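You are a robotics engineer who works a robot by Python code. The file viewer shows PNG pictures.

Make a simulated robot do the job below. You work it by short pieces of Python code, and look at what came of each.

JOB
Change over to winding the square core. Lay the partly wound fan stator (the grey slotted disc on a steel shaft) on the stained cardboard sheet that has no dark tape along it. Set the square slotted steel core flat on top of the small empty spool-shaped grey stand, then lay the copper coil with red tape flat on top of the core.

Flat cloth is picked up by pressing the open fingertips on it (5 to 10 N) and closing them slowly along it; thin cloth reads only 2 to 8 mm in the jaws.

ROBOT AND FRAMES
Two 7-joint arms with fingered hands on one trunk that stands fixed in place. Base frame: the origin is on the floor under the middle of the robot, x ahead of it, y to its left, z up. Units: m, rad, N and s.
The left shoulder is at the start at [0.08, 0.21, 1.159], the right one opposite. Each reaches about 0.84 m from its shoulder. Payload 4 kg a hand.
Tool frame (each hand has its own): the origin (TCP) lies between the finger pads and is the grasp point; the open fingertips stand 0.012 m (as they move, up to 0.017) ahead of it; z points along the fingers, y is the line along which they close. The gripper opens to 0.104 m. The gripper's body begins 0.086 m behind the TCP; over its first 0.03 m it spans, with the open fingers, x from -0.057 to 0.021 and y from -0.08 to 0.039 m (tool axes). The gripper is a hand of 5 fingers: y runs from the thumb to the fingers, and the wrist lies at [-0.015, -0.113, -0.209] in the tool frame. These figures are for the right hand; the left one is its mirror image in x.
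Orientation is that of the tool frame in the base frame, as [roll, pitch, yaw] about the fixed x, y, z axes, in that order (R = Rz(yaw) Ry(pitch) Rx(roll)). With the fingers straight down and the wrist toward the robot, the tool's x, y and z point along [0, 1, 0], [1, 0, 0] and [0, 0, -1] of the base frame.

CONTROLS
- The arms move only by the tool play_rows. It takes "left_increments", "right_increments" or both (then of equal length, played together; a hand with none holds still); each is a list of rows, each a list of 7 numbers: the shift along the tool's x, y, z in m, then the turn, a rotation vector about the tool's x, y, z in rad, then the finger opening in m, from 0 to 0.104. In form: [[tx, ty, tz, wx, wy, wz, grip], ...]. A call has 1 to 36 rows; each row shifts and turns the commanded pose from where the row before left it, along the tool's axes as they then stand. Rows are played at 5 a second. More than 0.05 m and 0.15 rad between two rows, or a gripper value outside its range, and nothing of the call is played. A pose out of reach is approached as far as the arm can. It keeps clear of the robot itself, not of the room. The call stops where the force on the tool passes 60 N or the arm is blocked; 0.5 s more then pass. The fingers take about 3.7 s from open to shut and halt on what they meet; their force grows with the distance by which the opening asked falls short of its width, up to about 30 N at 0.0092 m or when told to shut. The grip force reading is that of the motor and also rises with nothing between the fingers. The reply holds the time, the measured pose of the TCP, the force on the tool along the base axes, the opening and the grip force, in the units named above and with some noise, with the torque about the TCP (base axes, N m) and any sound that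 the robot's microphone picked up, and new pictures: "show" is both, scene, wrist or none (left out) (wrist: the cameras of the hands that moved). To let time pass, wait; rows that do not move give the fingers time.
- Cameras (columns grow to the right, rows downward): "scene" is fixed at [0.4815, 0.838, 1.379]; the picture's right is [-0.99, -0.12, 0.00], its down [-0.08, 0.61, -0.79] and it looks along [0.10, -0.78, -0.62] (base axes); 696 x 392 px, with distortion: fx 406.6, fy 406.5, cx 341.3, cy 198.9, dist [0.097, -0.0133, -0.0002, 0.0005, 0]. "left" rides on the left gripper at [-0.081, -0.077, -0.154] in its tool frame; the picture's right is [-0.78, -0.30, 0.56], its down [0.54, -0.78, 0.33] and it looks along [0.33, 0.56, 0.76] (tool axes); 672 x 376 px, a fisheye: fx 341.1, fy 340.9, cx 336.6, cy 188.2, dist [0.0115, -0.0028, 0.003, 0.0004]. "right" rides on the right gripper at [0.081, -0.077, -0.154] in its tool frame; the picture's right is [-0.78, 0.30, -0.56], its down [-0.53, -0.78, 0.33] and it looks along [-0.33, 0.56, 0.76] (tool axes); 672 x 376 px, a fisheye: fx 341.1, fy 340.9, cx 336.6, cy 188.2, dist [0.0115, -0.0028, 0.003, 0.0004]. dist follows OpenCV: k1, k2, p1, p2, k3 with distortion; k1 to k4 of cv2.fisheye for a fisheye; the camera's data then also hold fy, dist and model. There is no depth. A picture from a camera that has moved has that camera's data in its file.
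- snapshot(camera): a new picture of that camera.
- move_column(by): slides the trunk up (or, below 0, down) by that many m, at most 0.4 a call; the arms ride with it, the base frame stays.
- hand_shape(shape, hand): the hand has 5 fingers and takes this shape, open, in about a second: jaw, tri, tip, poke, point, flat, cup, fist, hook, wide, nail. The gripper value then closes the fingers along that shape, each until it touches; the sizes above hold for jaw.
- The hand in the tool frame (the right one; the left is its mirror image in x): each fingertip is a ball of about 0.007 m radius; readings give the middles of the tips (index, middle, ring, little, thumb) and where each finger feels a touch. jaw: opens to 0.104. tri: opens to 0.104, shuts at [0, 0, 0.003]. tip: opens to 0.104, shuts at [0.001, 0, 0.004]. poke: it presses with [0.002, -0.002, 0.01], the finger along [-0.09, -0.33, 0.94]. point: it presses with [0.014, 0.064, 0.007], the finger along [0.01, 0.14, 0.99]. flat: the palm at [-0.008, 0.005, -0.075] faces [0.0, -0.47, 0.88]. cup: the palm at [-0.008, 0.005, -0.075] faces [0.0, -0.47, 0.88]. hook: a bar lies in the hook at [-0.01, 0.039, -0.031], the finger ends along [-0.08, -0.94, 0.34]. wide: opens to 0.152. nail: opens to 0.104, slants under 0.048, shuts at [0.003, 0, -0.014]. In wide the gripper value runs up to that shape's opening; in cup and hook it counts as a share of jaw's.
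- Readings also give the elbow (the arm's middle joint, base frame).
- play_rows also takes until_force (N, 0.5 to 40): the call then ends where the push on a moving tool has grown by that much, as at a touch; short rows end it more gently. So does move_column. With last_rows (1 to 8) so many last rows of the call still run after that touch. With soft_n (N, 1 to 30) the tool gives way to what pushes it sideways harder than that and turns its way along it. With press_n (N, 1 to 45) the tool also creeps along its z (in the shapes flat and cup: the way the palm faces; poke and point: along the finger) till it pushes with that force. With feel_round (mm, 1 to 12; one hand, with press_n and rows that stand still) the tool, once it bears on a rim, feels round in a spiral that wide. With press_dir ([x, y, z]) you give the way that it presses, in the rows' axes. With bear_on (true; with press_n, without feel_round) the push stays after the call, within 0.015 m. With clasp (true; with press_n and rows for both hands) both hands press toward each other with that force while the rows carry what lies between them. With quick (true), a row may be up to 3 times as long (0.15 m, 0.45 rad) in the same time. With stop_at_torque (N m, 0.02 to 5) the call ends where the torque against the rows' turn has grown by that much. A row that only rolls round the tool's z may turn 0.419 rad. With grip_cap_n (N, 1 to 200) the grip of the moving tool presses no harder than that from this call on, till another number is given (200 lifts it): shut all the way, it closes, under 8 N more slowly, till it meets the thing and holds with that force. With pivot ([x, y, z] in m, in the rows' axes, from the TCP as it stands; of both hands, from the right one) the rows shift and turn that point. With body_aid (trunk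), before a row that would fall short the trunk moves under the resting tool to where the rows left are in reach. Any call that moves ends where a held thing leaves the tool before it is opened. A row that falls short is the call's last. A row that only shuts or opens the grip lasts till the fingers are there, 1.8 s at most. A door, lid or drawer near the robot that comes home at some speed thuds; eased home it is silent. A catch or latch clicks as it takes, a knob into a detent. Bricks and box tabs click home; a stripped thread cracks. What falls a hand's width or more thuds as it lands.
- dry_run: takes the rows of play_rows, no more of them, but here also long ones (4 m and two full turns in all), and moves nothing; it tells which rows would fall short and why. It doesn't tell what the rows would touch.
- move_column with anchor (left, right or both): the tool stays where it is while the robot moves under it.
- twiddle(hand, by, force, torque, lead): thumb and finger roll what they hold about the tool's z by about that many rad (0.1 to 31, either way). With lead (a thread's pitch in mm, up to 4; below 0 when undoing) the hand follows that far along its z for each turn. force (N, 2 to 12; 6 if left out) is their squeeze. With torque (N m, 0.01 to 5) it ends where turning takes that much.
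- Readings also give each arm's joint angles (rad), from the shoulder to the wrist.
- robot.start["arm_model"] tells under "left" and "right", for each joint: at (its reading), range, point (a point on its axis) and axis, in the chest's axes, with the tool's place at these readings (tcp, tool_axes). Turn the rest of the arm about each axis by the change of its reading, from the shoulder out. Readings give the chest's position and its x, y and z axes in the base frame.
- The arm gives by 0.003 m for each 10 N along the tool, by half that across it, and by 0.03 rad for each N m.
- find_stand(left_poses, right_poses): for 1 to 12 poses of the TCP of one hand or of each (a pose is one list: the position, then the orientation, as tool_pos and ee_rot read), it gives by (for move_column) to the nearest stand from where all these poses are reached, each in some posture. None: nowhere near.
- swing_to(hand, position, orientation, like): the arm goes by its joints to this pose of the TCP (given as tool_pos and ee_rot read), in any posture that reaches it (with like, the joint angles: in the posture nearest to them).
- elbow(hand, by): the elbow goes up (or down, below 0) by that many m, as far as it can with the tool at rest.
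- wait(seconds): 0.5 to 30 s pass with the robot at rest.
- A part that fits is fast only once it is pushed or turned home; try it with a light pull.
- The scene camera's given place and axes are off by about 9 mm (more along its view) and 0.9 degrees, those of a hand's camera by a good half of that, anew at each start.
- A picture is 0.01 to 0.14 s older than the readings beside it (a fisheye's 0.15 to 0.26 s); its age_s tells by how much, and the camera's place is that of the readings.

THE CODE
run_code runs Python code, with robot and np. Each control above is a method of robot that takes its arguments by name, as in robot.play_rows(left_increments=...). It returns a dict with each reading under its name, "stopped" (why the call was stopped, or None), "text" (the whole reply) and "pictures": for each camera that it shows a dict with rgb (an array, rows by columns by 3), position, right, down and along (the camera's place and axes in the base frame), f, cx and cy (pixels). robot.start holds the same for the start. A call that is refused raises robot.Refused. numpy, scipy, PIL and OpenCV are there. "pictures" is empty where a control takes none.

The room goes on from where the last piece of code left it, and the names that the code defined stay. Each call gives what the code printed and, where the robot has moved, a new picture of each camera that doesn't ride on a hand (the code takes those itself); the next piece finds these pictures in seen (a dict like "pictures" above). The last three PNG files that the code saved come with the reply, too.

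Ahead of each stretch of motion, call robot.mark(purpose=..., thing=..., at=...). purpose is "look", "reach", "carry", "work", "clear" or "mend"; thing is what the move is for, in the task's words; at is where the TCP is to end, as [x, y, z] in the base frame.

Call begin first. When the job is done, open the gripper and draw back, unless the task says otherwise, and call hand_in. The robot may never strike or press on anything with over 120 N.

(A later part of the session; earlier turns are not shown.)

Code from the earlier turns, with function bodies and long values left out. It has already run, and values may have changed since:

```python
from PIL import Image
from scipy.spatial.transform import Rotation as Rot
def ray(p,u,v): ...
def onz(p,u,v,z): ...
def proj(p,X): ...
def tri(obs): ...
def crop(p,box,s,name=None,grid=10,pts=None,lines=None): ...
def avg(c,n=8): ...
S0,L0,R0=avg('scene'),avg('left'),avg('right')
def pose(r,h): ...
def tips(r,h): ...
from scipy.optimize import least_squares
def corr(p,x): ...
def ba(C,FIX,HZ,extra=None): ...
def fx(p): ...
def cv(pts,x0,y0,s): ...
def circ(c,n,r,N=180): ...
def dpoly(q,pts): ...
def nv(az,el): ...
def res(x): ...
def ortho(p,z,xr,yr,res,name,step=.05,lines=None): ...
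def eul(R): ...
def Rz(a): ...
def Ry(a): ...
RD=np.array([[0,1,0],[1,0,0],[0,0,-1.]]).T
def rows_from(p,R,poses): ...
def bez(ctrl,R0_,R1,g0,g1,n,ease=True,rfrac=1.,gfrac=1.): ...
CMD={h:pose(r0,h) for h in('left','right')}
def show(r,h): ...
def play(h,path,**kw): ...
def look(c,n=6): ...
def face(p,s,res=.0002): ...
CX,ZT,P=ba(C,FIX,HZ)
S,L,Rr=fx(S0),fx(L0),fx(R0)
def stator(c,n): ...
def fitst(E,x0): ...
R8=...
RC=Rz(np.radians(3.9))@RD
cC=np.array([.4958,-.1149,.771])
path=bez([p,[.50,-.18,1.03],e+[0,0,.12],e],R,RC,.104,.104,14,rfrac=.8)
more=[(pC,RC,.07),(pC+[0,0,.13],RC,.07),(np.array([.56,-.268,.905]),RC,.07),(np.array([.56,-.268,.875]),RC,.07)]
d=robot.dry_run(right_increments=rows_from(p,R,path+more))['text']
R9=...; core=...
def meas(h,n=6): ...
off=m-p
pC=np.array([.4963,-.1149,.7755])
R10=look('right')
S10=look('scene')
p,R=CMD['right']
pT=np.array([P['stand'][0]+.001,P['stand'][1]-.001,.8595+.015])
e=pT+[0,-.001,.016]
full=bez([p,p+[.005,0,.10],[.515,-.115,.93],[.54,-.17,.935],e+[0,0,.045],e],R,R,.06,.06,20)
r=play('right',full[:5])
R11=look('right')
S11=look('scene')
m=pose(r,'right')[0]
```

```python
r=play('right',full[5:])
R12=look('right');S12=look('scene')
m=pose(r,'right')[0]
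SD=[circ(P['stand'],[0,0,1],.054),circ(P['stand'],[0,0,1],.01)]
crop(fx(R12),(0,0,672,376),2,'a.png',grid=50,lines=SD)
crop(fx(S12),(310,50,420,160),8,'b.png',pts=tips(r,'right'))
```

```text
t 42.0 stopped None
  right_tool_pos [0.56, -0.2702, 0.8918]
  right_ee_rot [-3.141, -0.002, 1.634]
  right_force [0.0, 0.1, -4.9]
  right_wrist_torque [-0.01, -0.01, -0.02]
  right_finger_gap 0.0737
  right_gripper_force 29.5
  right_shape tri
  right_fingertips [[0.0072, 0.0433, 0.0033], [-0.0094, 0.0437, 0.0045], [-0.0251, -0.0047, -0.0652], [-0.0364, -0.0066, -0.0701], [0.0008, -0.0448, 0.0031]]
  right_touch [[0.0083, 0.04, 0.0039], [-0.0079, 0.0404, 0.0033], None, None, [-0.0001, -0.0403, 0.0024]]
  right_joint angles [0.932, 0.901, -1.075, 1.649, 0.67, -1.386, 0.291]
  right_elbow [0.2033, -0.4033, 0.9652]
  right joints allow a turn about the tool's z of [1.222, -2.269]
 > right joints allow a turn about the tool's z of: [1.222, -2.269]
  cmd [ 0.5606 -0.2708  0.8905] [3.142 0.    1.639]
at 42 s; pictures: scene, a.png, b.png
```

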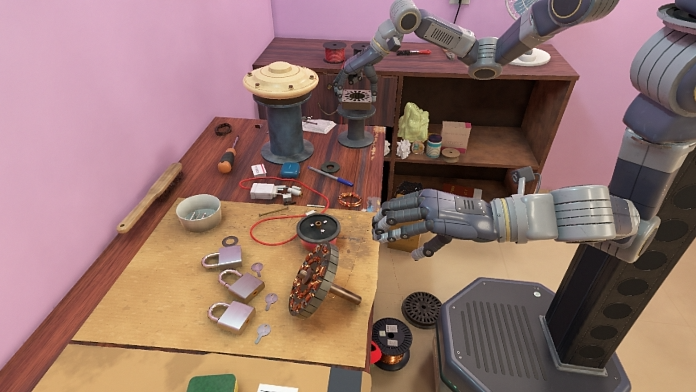

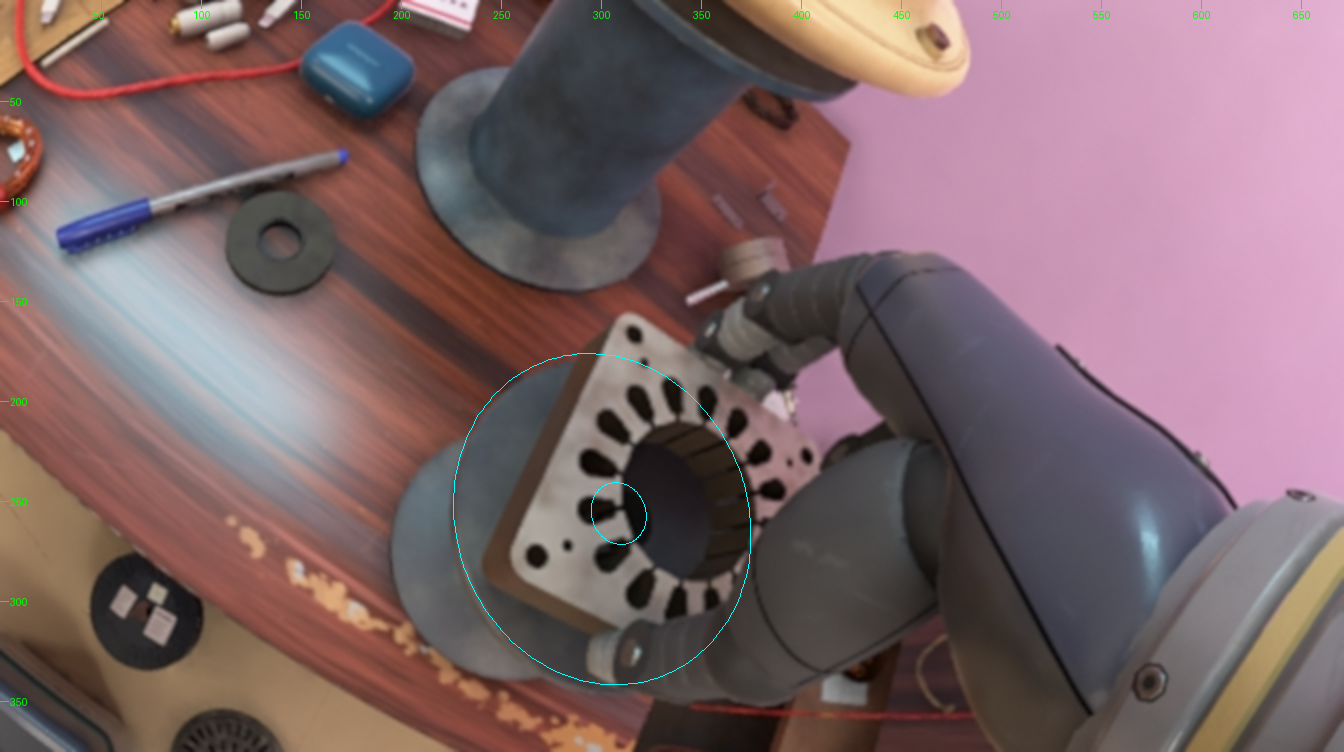

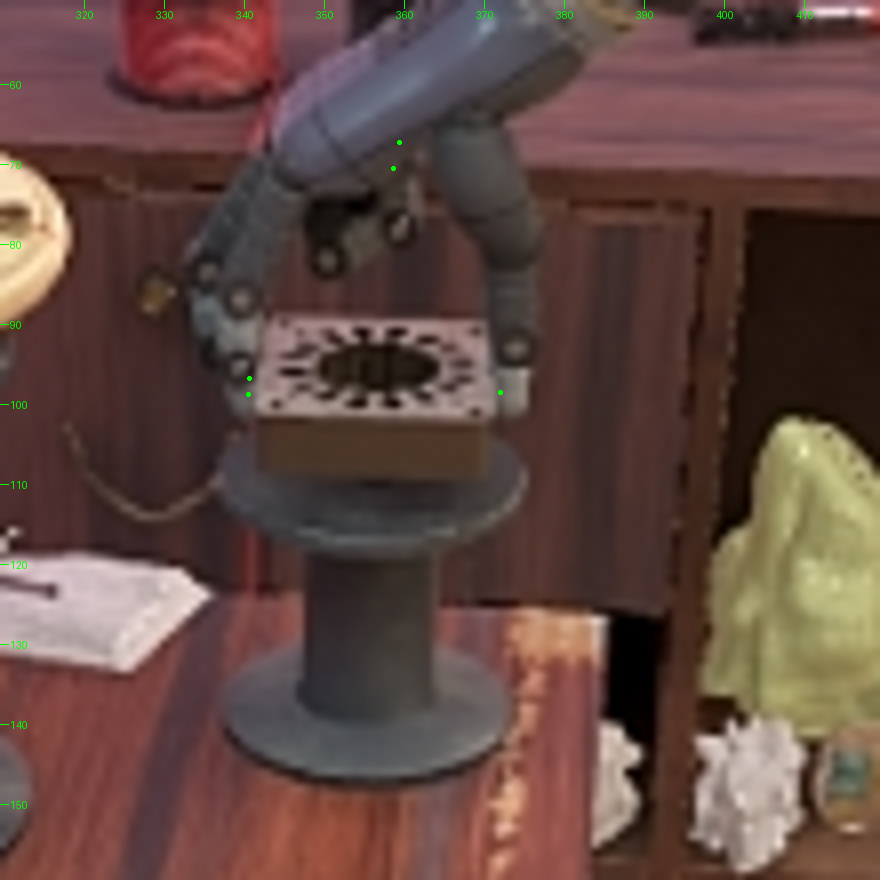

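```python
p,R=CMD['right']
path=[(p+[-.0005,-.0005,-dz],R,.06) for dz in [.004,.008,.011,.0135]+[.0135+.0013*i for i in range(1,9)]]
r=play('right',path,until_force=6)
R13=look('right');S13=look('scene')
crop(fx(R13),(0,0,672,376),2,'a.png',grid=50,lines=SD)
crop(fx(S13),(310,50,420,160),8,'b.png',pts=tips(r,'right'))
```

```text
t 44.7 stopped stopped in row 11 (right hand): the force on the tool changed by as much as was asked; the commanded pose now lies on the row's line, as far along as the tool got
  right_tool_pos [0.5574, -0.2696, 0.8747]
  right_ee_rot [-3.139, 0.0, 1.636]
  right_force [0.7, 0.8, -2.4]
  right_wrist_torque [-0.01, 0.03, 0.0]
  right_finger_gap 0.0721
  right_gripper_force 30.0
  right_shape tri
  right_fingertips [[0.009, 0.0442, 0.0039], [-0.0094, 0.0437, 0.0045], [-0.0251, -0.0047, -0.0652], [-0.0364, -0.0066, -0.0701], [-0.0005, -0.045, 0.0026]]
  right_touch [[0.0087, 0.04, 0.0038], [-0.0086, 0.04, 0.0034], None, None, [-0.0001, -0.0408, 0.002]]
  right_joint angles [0.951, 0.866, -1.108, 1.637, 0.648, -1.342, 0.279]
  right_elbow [0.1962, -0.4026, 0.9591]
  right joints allow a turn about the tool's z of [1.396, -2.443]
 > right joints allow a turn about the tool's z of: [1.396, -2.443]
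 > stopped in row 11 (right hand): the force on the tool changed by as much as was asked; the commanded pose now lies on the row's line, as far along as the tool got
  cmd [ 0.5574 -0.2696  0.8747] [-3.139  0.     1.636]
at 45 s; pictures: scene, a.png, b.png
```

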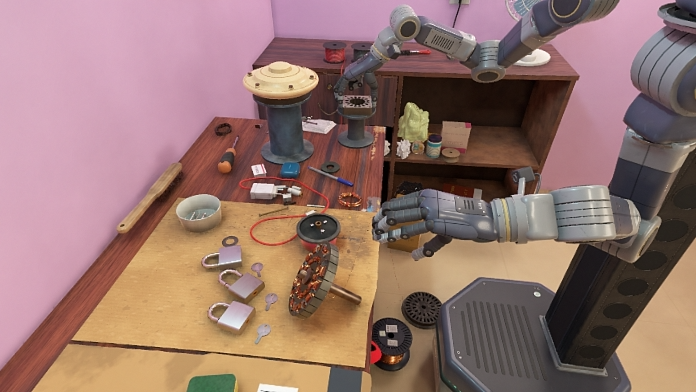

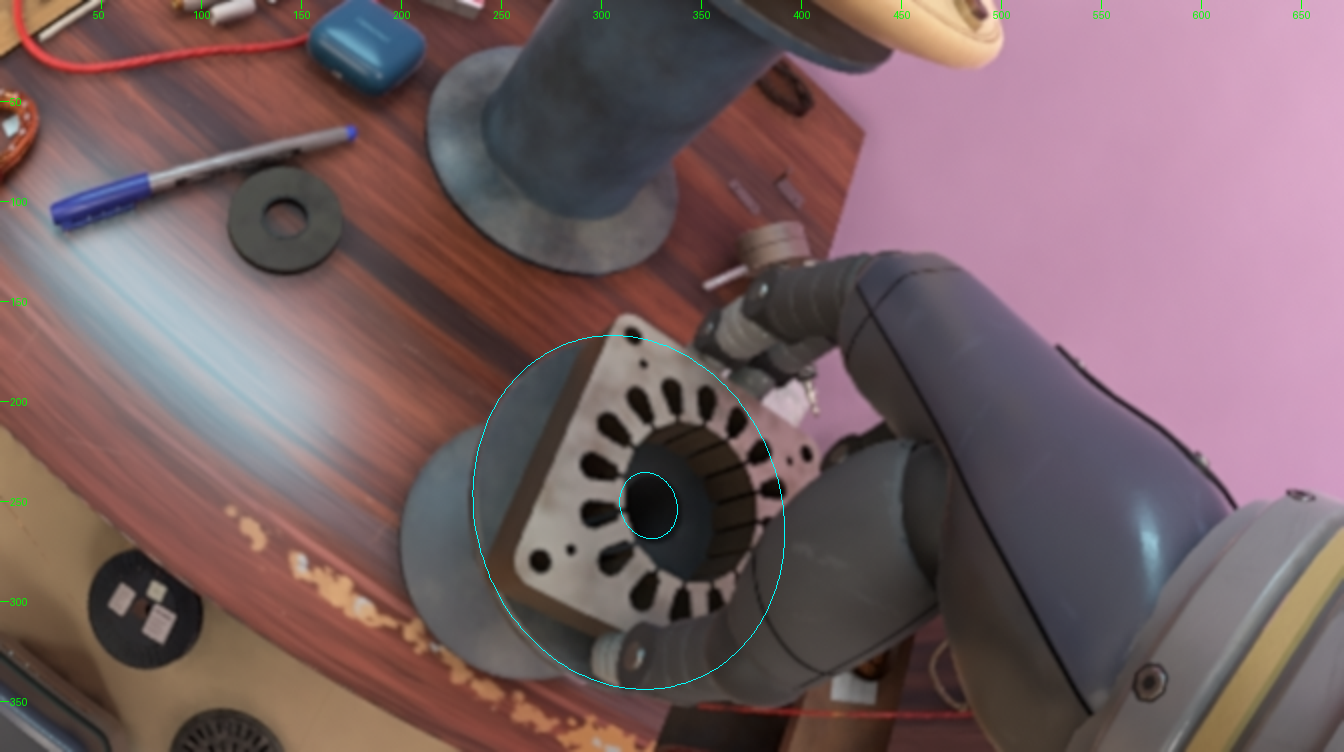

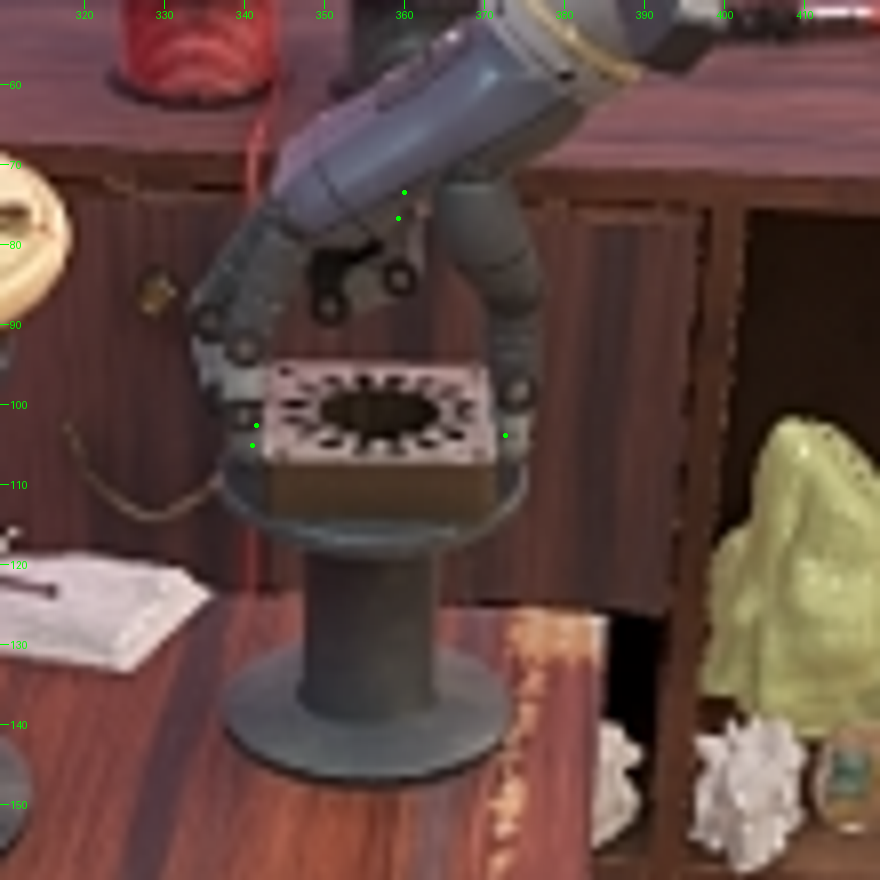

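```python
ims=[]
for q in (R9,R10,L0,R8):
    ortho(fx(q),.769,(.50,.59),(-.01,.085),.0002,'t.png',.01);ims.append(np.array(Image.open('t.png')))
import os;os.remove('t.png')
Image.fromarray(np.vstack([np.hstack(ims[:2]),np.hstack(ims[2:])])).save('a.png')
crop(R10,(115,0,225,90),10,'b.png')
print(tri([(fx(R9),181.3,110.3),(fx(R10),191.5,62.5),(L,577,243),(Rr,20.5,155)]),tri([(fx(R9),147.3,70),(fx(R10),153,18),(L,547.5,254),(Rr,6,134.5)]))
```

```text
(array([0.54077054, 0.01543914, 0.76934218]), [0.00017449850551749926, 0.0014550352623089351, 0.0006084987392505559, 0.0009582662606830316]) (array([0.55039803, 0.05735216, 0.76874723]), [0.00020751474398931295, 0.0019020099900338133, 0.0006307033549363684, 0.0015578307216793541])
at 45 s; pictures: a.png, b.png
```

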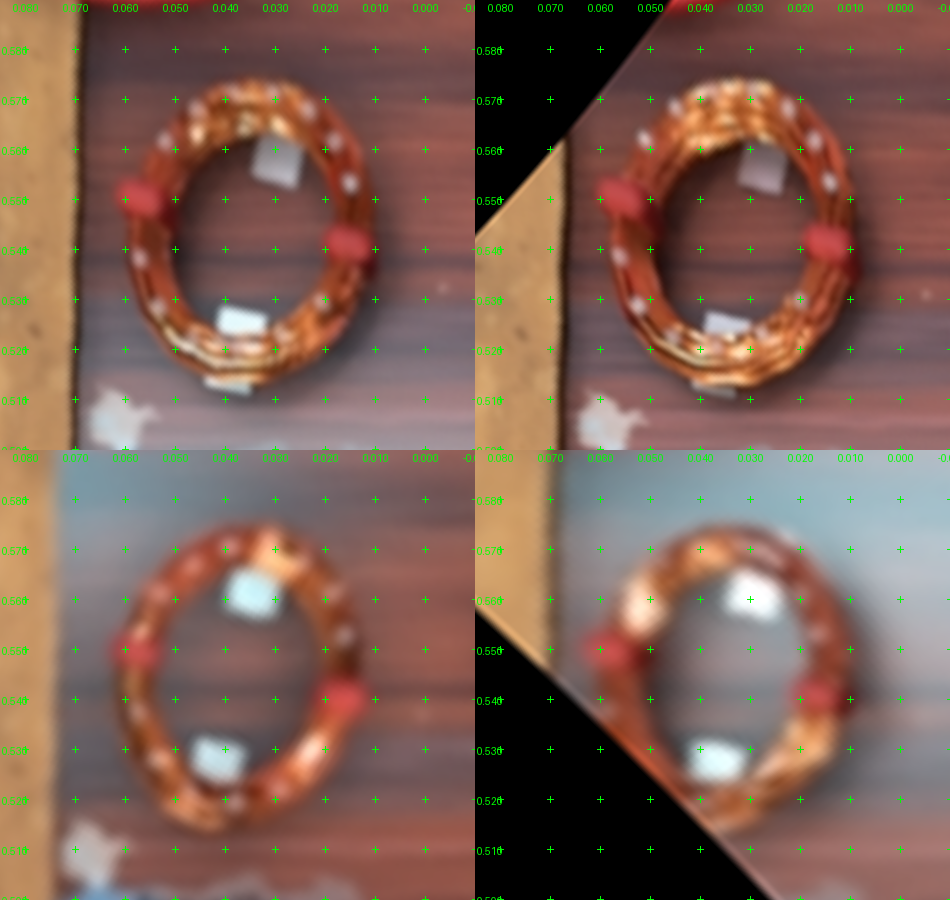

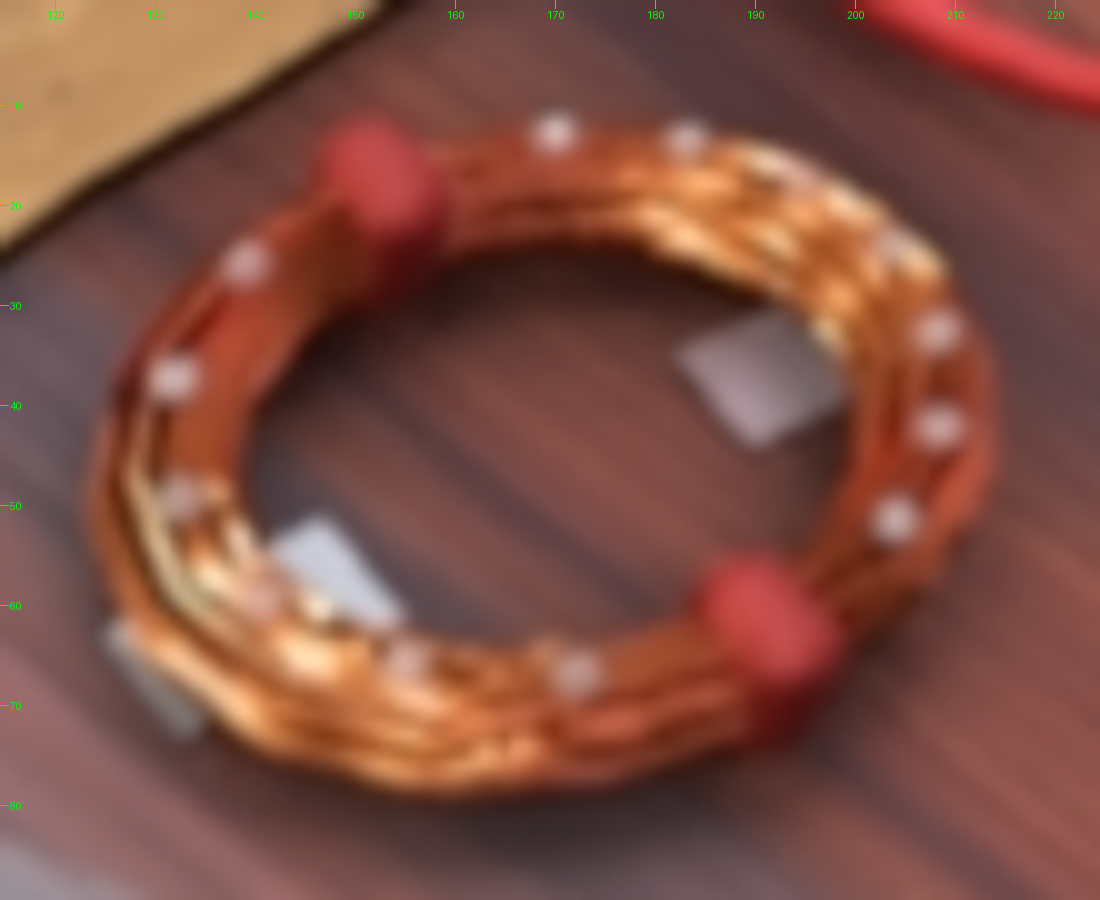

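```python
p,R=CMD['right']
RK=Rz(np.radians(-12))@RD
pK=np.array([.5455,.0365,.7715])
up=p+[0,0,.035]
e=pK+[0,0,.035]
a=[(p,R,.084),(p,R,.1),(p+[0,0,.008],R,.1),(p+[0,0,.02],R,.1),(up,R,.1)]
b=bez([up,up+[-.01,0.01,.04],[.52,-.10,.94],e+[0,0,.09],e],R,RK,.1,.072,14,rfrac=.9)
d=robot.dry_run(right_increments=rows_from(p,R,a+b+[(pK,RK,.07)]))['text'];print(d)
if 'every row is in reach' in d:
    robot.mark(purpose='clear',thing='square slotted steel core',at=up.tolist())
    r=play('right',a)
    if not r['stopped']:
        robot.mark(purpose='reach',thing='copper coil with red tape',at=pK.tolist())
        r=play('right',b)
    R14=look('right');S14=look('scene')
    crop(fx(R14),(0,0,672,376),2,'a.png',grid=50)
    crop(fx(S14),(290,70,420,230),7,'b.png',pts=tips(r,'right'))
    ortho(fx(R14),.769,(.48,.62),(-.03,.10),.00016,'c.png',.01,lines=[circ(t,[0,0,1],.007) for t in tips(r,'right')[[0,1,4]]])
```

```text
every row is in reach
right fingertips at the last pose, as now bent (base frame): [[0.592, 0.036, 0.768], [0.588, 0.018, 0.768], [0.537, 0.013, 0.837], [0.533, 0.001, 0.842], [0.503, 0.046, 0.768]]
t 47.9 stopped None
  right_tool_pos [0.5591, -0.2704, 0.9096]
  right_ee_rot [-3.14, 0.0, 1.633]
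  right_force [0.1, 0.6, -0.8]
  right_wrist_torque [-0.02, -0.04, 0.02]
  right_finger_gap 0.0972
  right_gripper_force 0.1
  right_shape tri
  right_fingertips [[0.0086, 0.0569, 0.0038], [-0.0085, 0.0572, 0.0041], [-0.0254, -0.0067, -0.056], [-0.0363, -0.0084, -0.0621], [-0.0004, -0.0571, 0.0015]]
  right_joint angles [0.918, 0.935, -1.049, 1.656, 0.696, -1.422, 0.3]
  right_elbow [0.2047, -0.4093, 0.9734]
  right joints allow a turn about the tool's z of [1.222, -2.269]
 > right joints allow a turn about the tool's z of: [1.222, -2.269]
  cmd [ 0.5574 -0.2696  0.9097] [-3.139  0.     1.636]
t 51.2 stopped None
  right_tool_pos [0.5464, 0.0368, 0.8065]
  right_ee_rot [3.137, 0.002, 1.363]
  right_force [0.0, 0.1, -0.1]
  right_wrist_torque [-0.01, -0.02, 0.0]
  right_finger_gap 0.0745
  right_gripper_force 0.1
  right_shape tri
  right_fingertips [[0.0079, 0.042, 0.0046], [-0.0091, 0.0428, 0.0042], [-0.0246, -0.007, -0.0544], [-0.0363, -0.0084, -0.0621], [0.0002, -0.0442, 0.0028]]
  right_joint angles [-0.003, 0.915, -1.201, 1.286, 0.202, -1.508, 1.316]
  right_elbow [0.3136, -0.2276, 0.9689]
  right joints allow a turn about the tool's z of [1.396, -2.443]
 > right joints allow a turn about the tool's z of: [1.396, -2.443]
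  cmd [0.5455 0.0365 0.8065] [3.142 0.    1.361]
at 51 s; pictures: scene, a.png, b.png, c.png
```

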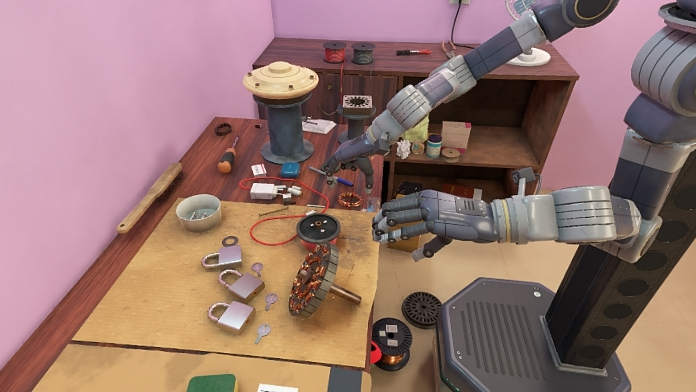

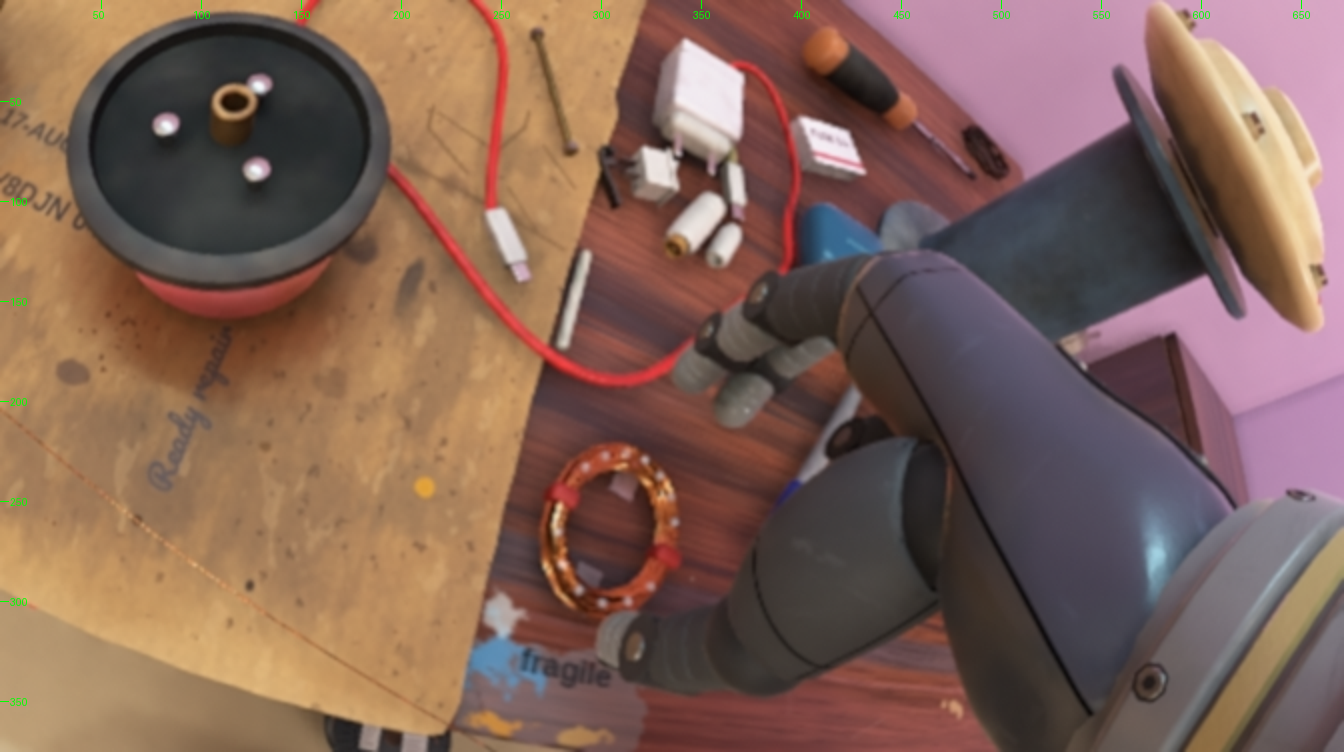

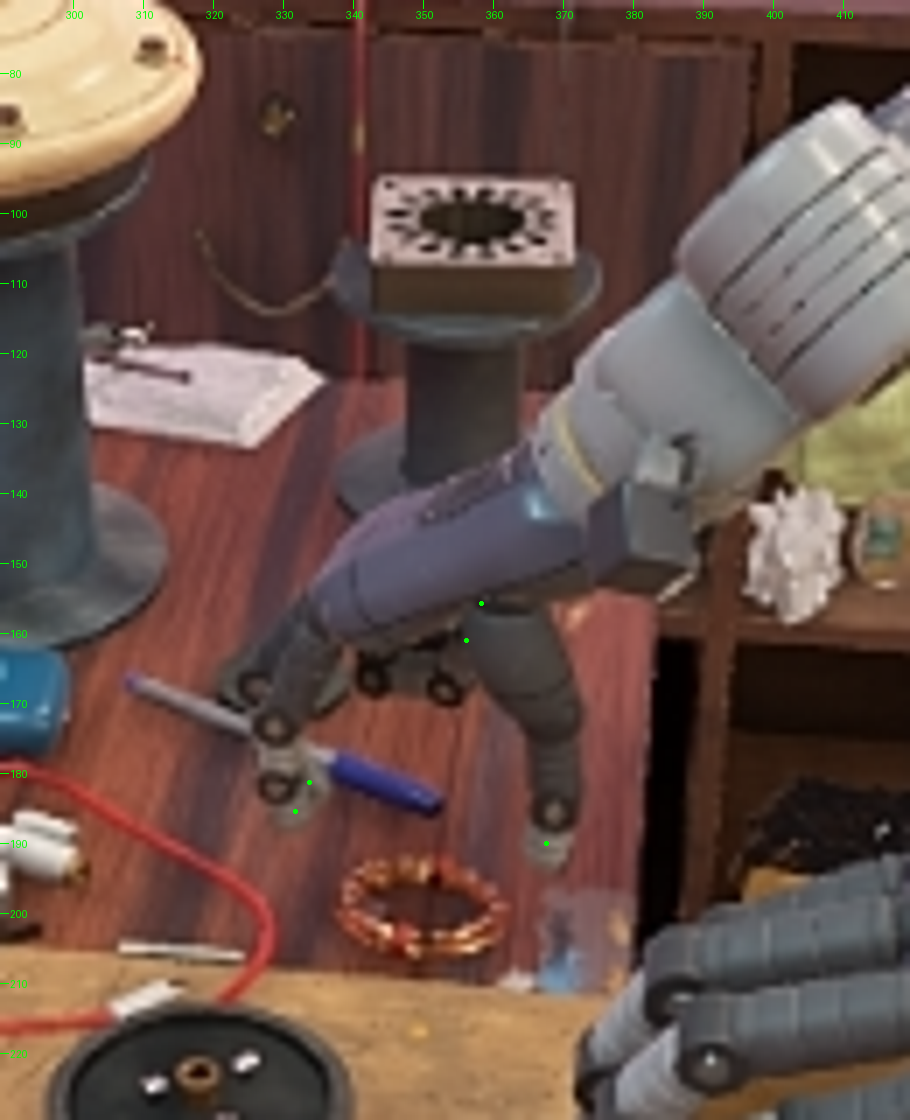

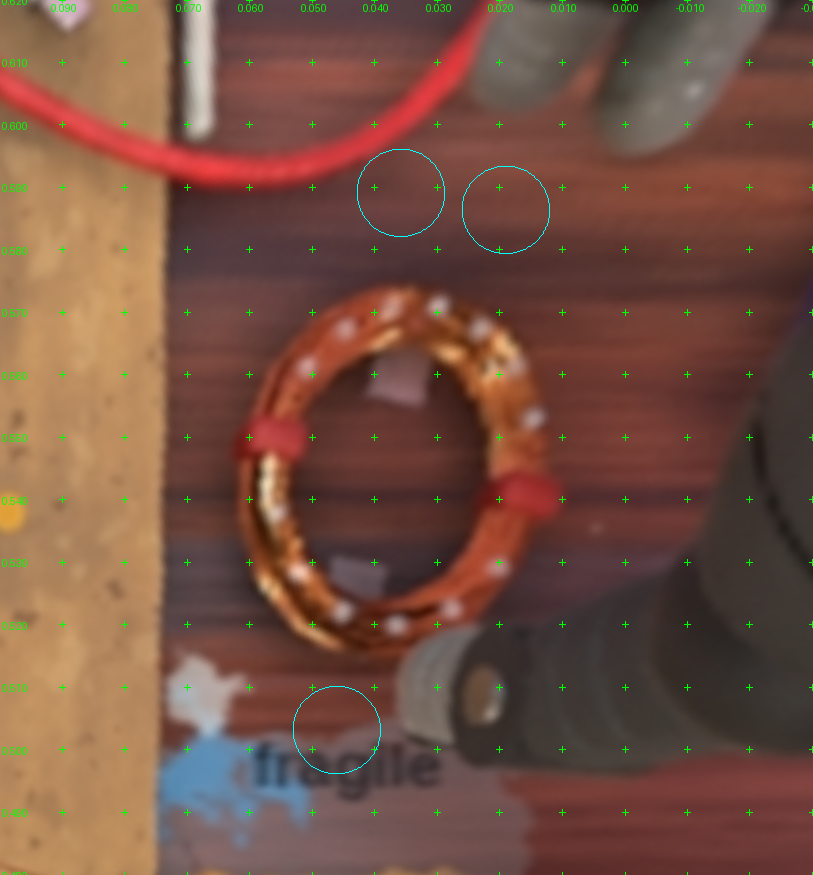

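```python
p,R=CMD['right']
zs=[.800,.793,.786,.780,.776,.774,.7725,.7712,.770,.7688,.7676,.7664]
path=[(np.array([.5455,.0363,z]),R,.069) for z in zs]
r=play('right',path,until_force=2.5)
R15=look('right');S15=look('scene')
crop(fx(R15),(220,130,480,376),4,'a.png',grid=50)
crop(fx(S15),(310,150,400,230),10,'b.png',pts=tips(r,'right'))
```

```text
t 53.9 stopped stopped in row 10 (right hand): the force on the tool changed by as much as was asked; the commanded pose now lies on the row's line, as far along as the tool got
  right_tool_pos [0.5465, 0.0371, 0.7729]
  right_ee_rot [3.137, 0.002, 1.363]
  right_force [-0.2, -0.4, 0.4]
  right_wrist_torque [0.0, 0.0, 0.0]
  right_finger_gap 0.0571
  right_gripper_force 8.6
  right_shape tri
  right_fingertips [[0.0091, 0.0362, 0.0045], [-0.0092, 0.0365, 0.0042], [-0.025, -0.0068, -0.0585], [-0.0355, -0.0082, -0.0656], [-0.0004, -0.0333, 0.003]]
  right_touch [[0.0057, 0.0309, 0.0039], [-0.0054, 0.0323, 0.0036], None, None, [-0.001, -0.029, 0.0033]]
  right_joint angles [-0.009, 0.86, -1.216, 1.225, 0.161, -1.428, 1.335]
  right_elbow [0.3037, -0.2255, 0.9578]
  right joints allow a turn about the tool's z of [1.222, -2.443]
 > right joints allow a turn about the tool's z of: [1.222, -2.443]
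 > stopped in row 10 (right hand): the force on the tool changed by as much as was asked; the commanded pose now lies on the row's line, as far along as the tool got
  cmd [0.5465 0.0371 0.7729] [3.137e+00 2.000e-03 1.363e+00]
at 54 s; pictures: scene, a.png, b.png
```

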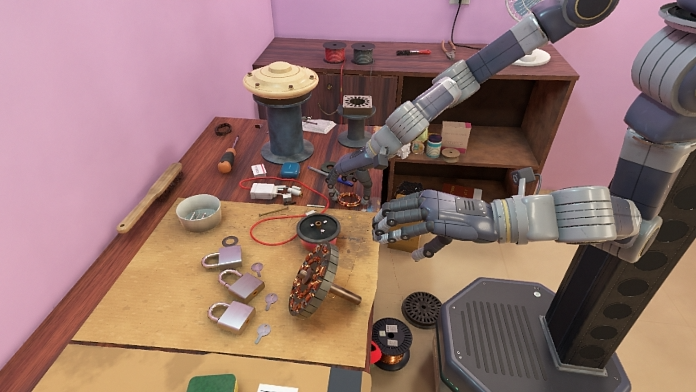

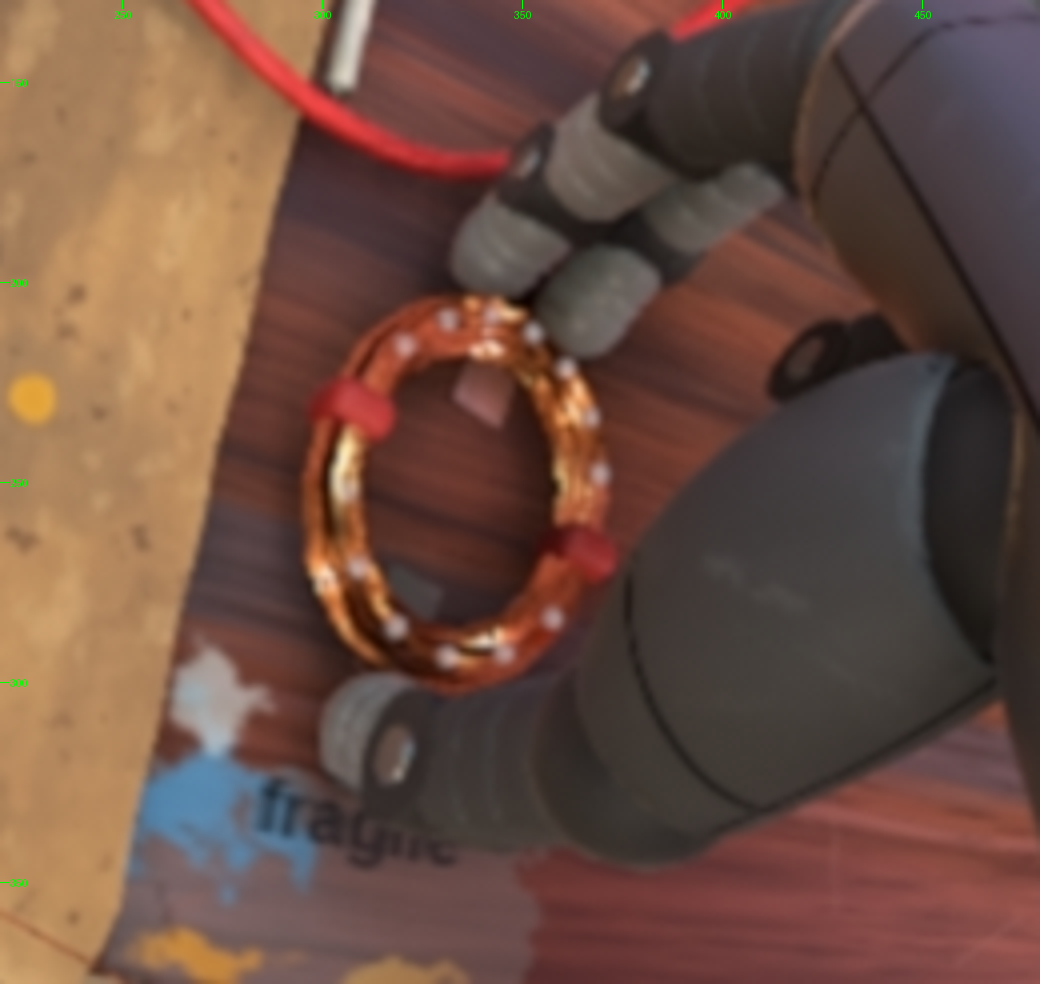

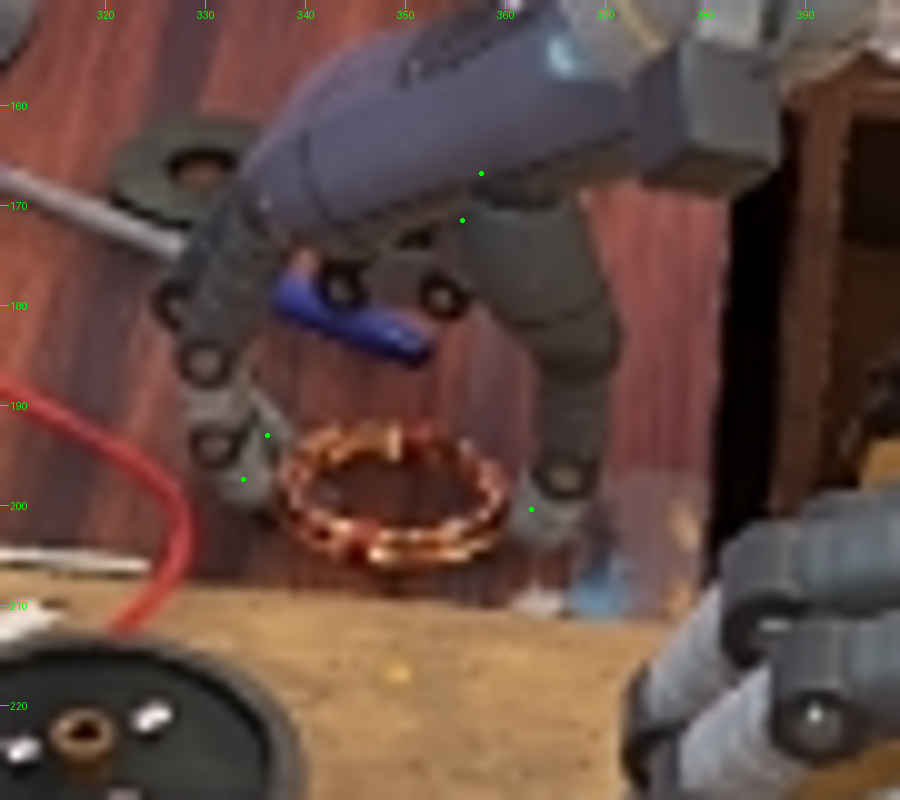

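```python
p,R=CMD['right']
cT=np.array([.5567,-.2690]);zCore=.8595+.022
pD=np.array([cT[0],cT[1],p[2]+zCore-.760])
robot.mark(purpose='carry',thing='copper coil with red tape',at=pD.tolist())
r=play('right',[(p,R,.04),(p,R,.04)]+[(p+[0,0,z],R,.04) for z in(.003,.009,.017,.027,.04)],grip_cap_n=10)
R16=look('right');S16=look('scene')
crop(fx(R16),(220,130,480,376),4,'a.png',grid=50)
crop(fx(S16),(310,150,400,230),10,'b.png',pts=tips(r,'right'))
```

```text
t 56.3 stopped None
  right_tool_pos [0.5466, 0.0352, 0.8124]
  right_ee_rot [3.134, -0.001, 1.365]
  right_force [-0.3, -0.3, 0.3]
  right_wrist_torque [0.03, -0.01, 0.02]
  right_finger_gap 0.0513
  right_gripper_force 9.7
  right_shape tri
  right_fingertips [[0.0091, 0.0326, 0.0043], [-0.0082, 0.0339, 0.0045], [-0.0251, -0.0046, -0.0652], [-0.0375, -0.0056, -0.0697], [0.0009, -0.0346, 0.0031]]
  right_touch [[0.0063, 0.0264, 0.0038], [-0.0073, 0.0295, 0.0038], None, None, [-0.0008, -0.0287, 0.0036]]
  right_joint angles [-0.003, 0.908, -1.173, 1.299, 0.192, -1.522, 1.293]
  right_elbow [0.3128, -0.2286, 0.9701]
  right joints allow a turn about the tool's z of [1.396, -2.443]
 > right joints allow a turn about the tool's z of: [1.396, -2.443]
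  cmd [0.5465 0.0371 0.8129] [3.137e+00 2.000e-03 1.363e+00]
at 56 s; pictures: scene, a.png, b.png
```

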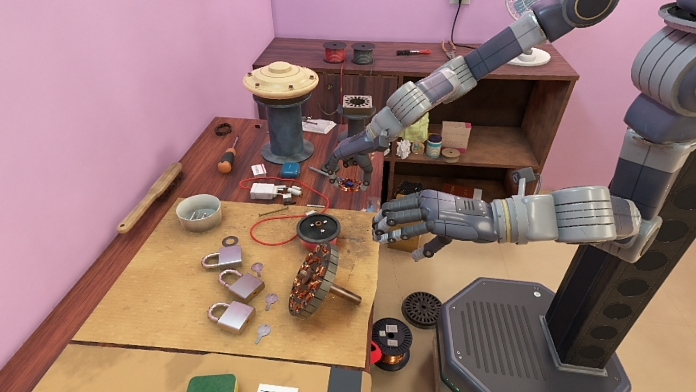

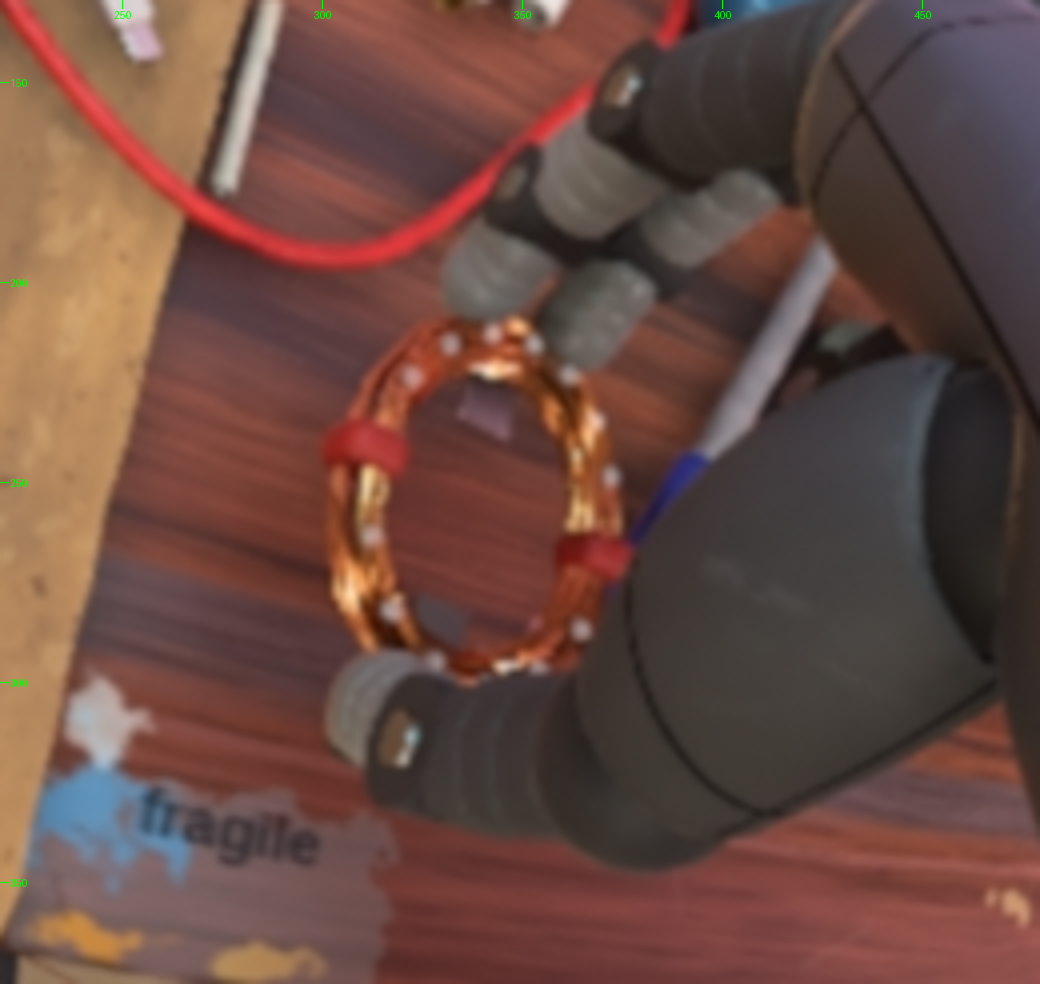

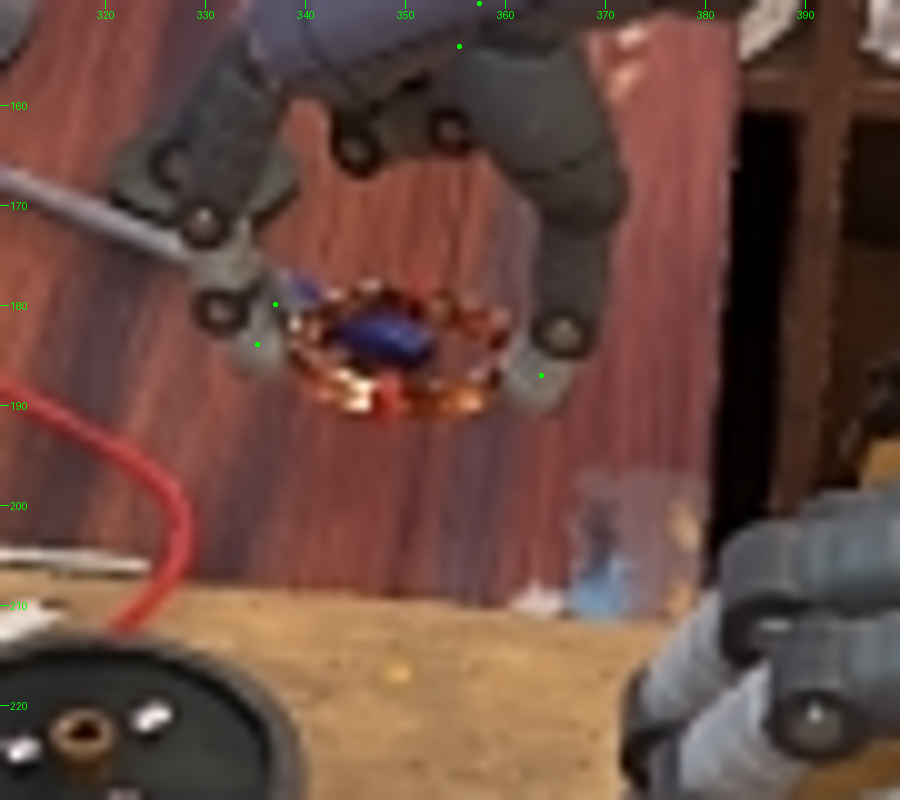

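```python
d15=cv([(405,345),(448,320),(490,316),(533,331),(567,368),(590,415),(600,472),(553,618),(505,653),(396,627),(358,567),(348,490)],220,130,4)
d16=cv([(412,376),(450,343),(492,335),(534,344),(570,375),(597,420),(611,477),(581,629),(540,666),(435,661),(391,609),(372,536)],220,130,4)
q=fx(R15);Mk=np.array([onz(q,u,v,.7695) for u,v in d15])
def fit_el(x):
    Q=(Mk[:,:2]-x[:2])@Rz(x[2])[:2,:2];return np.hypot(Q[:,0]/x[3],Q[:,1]/x[4])-1
xe=least_squares(fit_el,[.545,.036,-.2,.026,.02]).x;print(xe)
ck=np.array([xe[0],xe[1],.765]);Mk0=Mk-ck
def pnp(q,d,c0,rv0=np.zeros(3)):
    s=least_squares(lambda x:(proj(q,Mk0@Rot.from_rotvec(x[3:]).as_matrix().T+x[:3])-d).ravel(),np.r_[c0,rv0]);print(s.x[:3].round(4),np.degrees(s.x[3:]).round(1),np.abs(s.fun).mean());return s.x
xk=pnp(fx(R16),d16,ck+[0,0,.04])
Rk=Rot.from_rotvec(xk[3:]).as_matrix()
crop(fx(S16),(320,165,380,205),16,'b.png',pts=Mk0@Rk.T+xk[:3])
```

```text
[ 0.5480327   0.03500859 -0.20200209  0.02591211  0.02073198]
[0.5459 0.0296 0.8045] [ 0.6 -0.4  7.2] 0.24039024664376876
at 56 s; pictures: b.png
```

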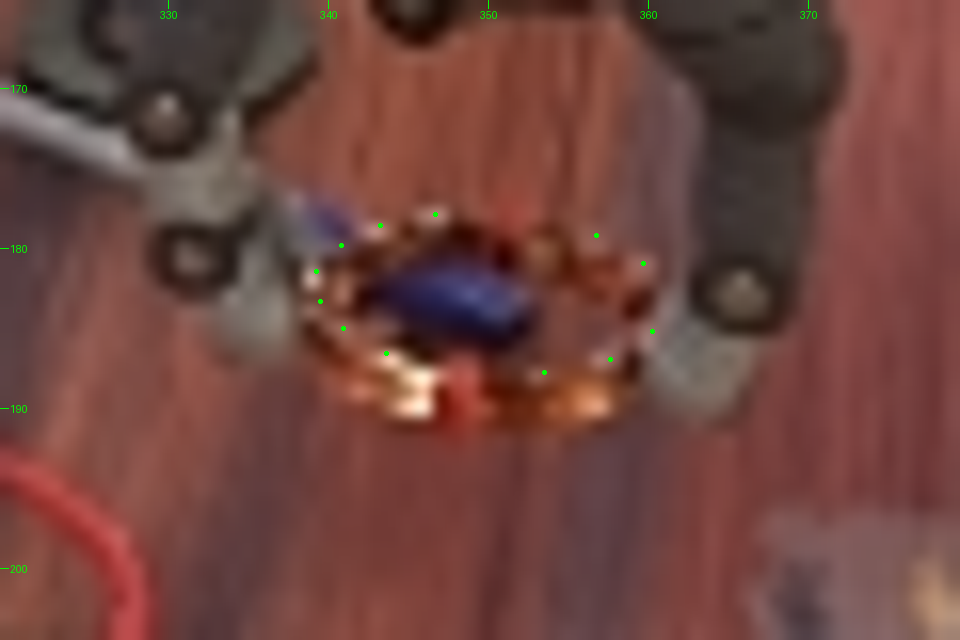

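```python
q=fx(R13);hh=np.array([onz(q,u,v,zCore) for u,v in cv([(632,335),(539,561),(806,454)],0,0,2)]);cT=(hh[1]+hh[2])/2;print(hh,cT,np.linalg.norm(hh[1]-hh[0]))
p,R=CMD['right'];pm,Rm=pose(r,'right');kH=Rm.T@(xk[:3]-pm);print(kH)
RE=Rz(np.radians(-3))@RD
pD=cT+[0,0,.005]-RE@kH;print(pD)
robot.mark(purpose='carry',thing='copper coil with red tape',at=pD.tolist())
e=pD+[0,0,.014]
path=bez([p,p+[-.005,0,.09],[.52,-.06,.955],[.535,-.18,.96],e+[0,0,.045],e],R,RE,.04,.04,18)
print(np.array([q[0] for q in path]).round(3))
r=play('right',path)
R17=look('right');S17=look('scene')
crop(fx(R17),(220,130,480,376),4,'a.png',grid=50)
crop(fx(S17),(315,60,405,140),10,'b.png',pts=tips(r,'right'))
```

```text
[[ 0.58886324 -0.23330929  0.8815    ]
 [ 0.52062895 -0.23928736  0.8815    ]
 [ 0.59419437 -0.30151801  0.8815    ]] [ 0.55741166 -0.27040268  0.8815    ] 0.06849566093846131
[-0.00564589  0.00043202  0.00793957]
[ 0.55727572 -0.26474192  0.89443957]
[[ 0.546  0.037  0.822]
 [ 0.545  0.035  0.835]
 [ 0.543  0.029  0.851]
 [ 0.541  0.02   0.869]
 [ 0.539  0.005  0.887]
 [ 0.536 -0.015  0.903]
 [ 0.535 -0.038  0.917]
 [ 0.534 -0.064  0.928]
 [ 0.535 -0.092  0.937]
 [ 0.536 -0.12   0.943]
 [ 0.538 -0.148  0.946]
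 [ 0.541 -0.175  0.948]
 [ 0.545 -0.2    0.947]
 [ 0.548 -0.223  0.943]
 [ 0.552 -0.242  0.937]
 [ 0.555 -0.256  0.928]
 [ 0.557 -0.263  0.917]
 [ 0.557 -0.265  0.908]]
t 60.4 stopped None
  right_tool_pos [0.559, -0.2672, 0.9063]
  right_ee_rot [-3.139, -0.007, 1.515]
  right_force [0.1, -0.2, 0.6]
  right_wrist_torque [-0.01, -0.04, -0.01]
  right_finger_gap 0.0516
  right_gripper_force 10.6
  right_shape tri
  right_fingertips [[0.0085, 0.0311, 0.0033], [-0.0088, 0.0332, 0.0038], [-0.0251, -0.0046, -0.0652], [-0.0375, -0.0056, -0.0697], [0.0009, -0.0346, 0.0031]]
  right_touch [[0.0046, 0.0271, 0.0046], [-0.0071, 0.0288, 0.0045], None, None, [-0.0009, -0.0292, 0.0024]]
  right_joint angles [0.878, 0.894, -1.028, 1.679, 0.579, -1.47, 0.422]
  right_elbow [0.2105, -0.3945, 0.9653]
  right joints allow a turn about the tool's z of [1.047, -2.443]
 > right joints allow a turn about the tool's z of: [1.047, -2.443]
  cmd [ 0.5573 -0.2647  0.9084] [3.142 0.    1.518]
at 60 s; pictures: scene, a.png, b.png
```

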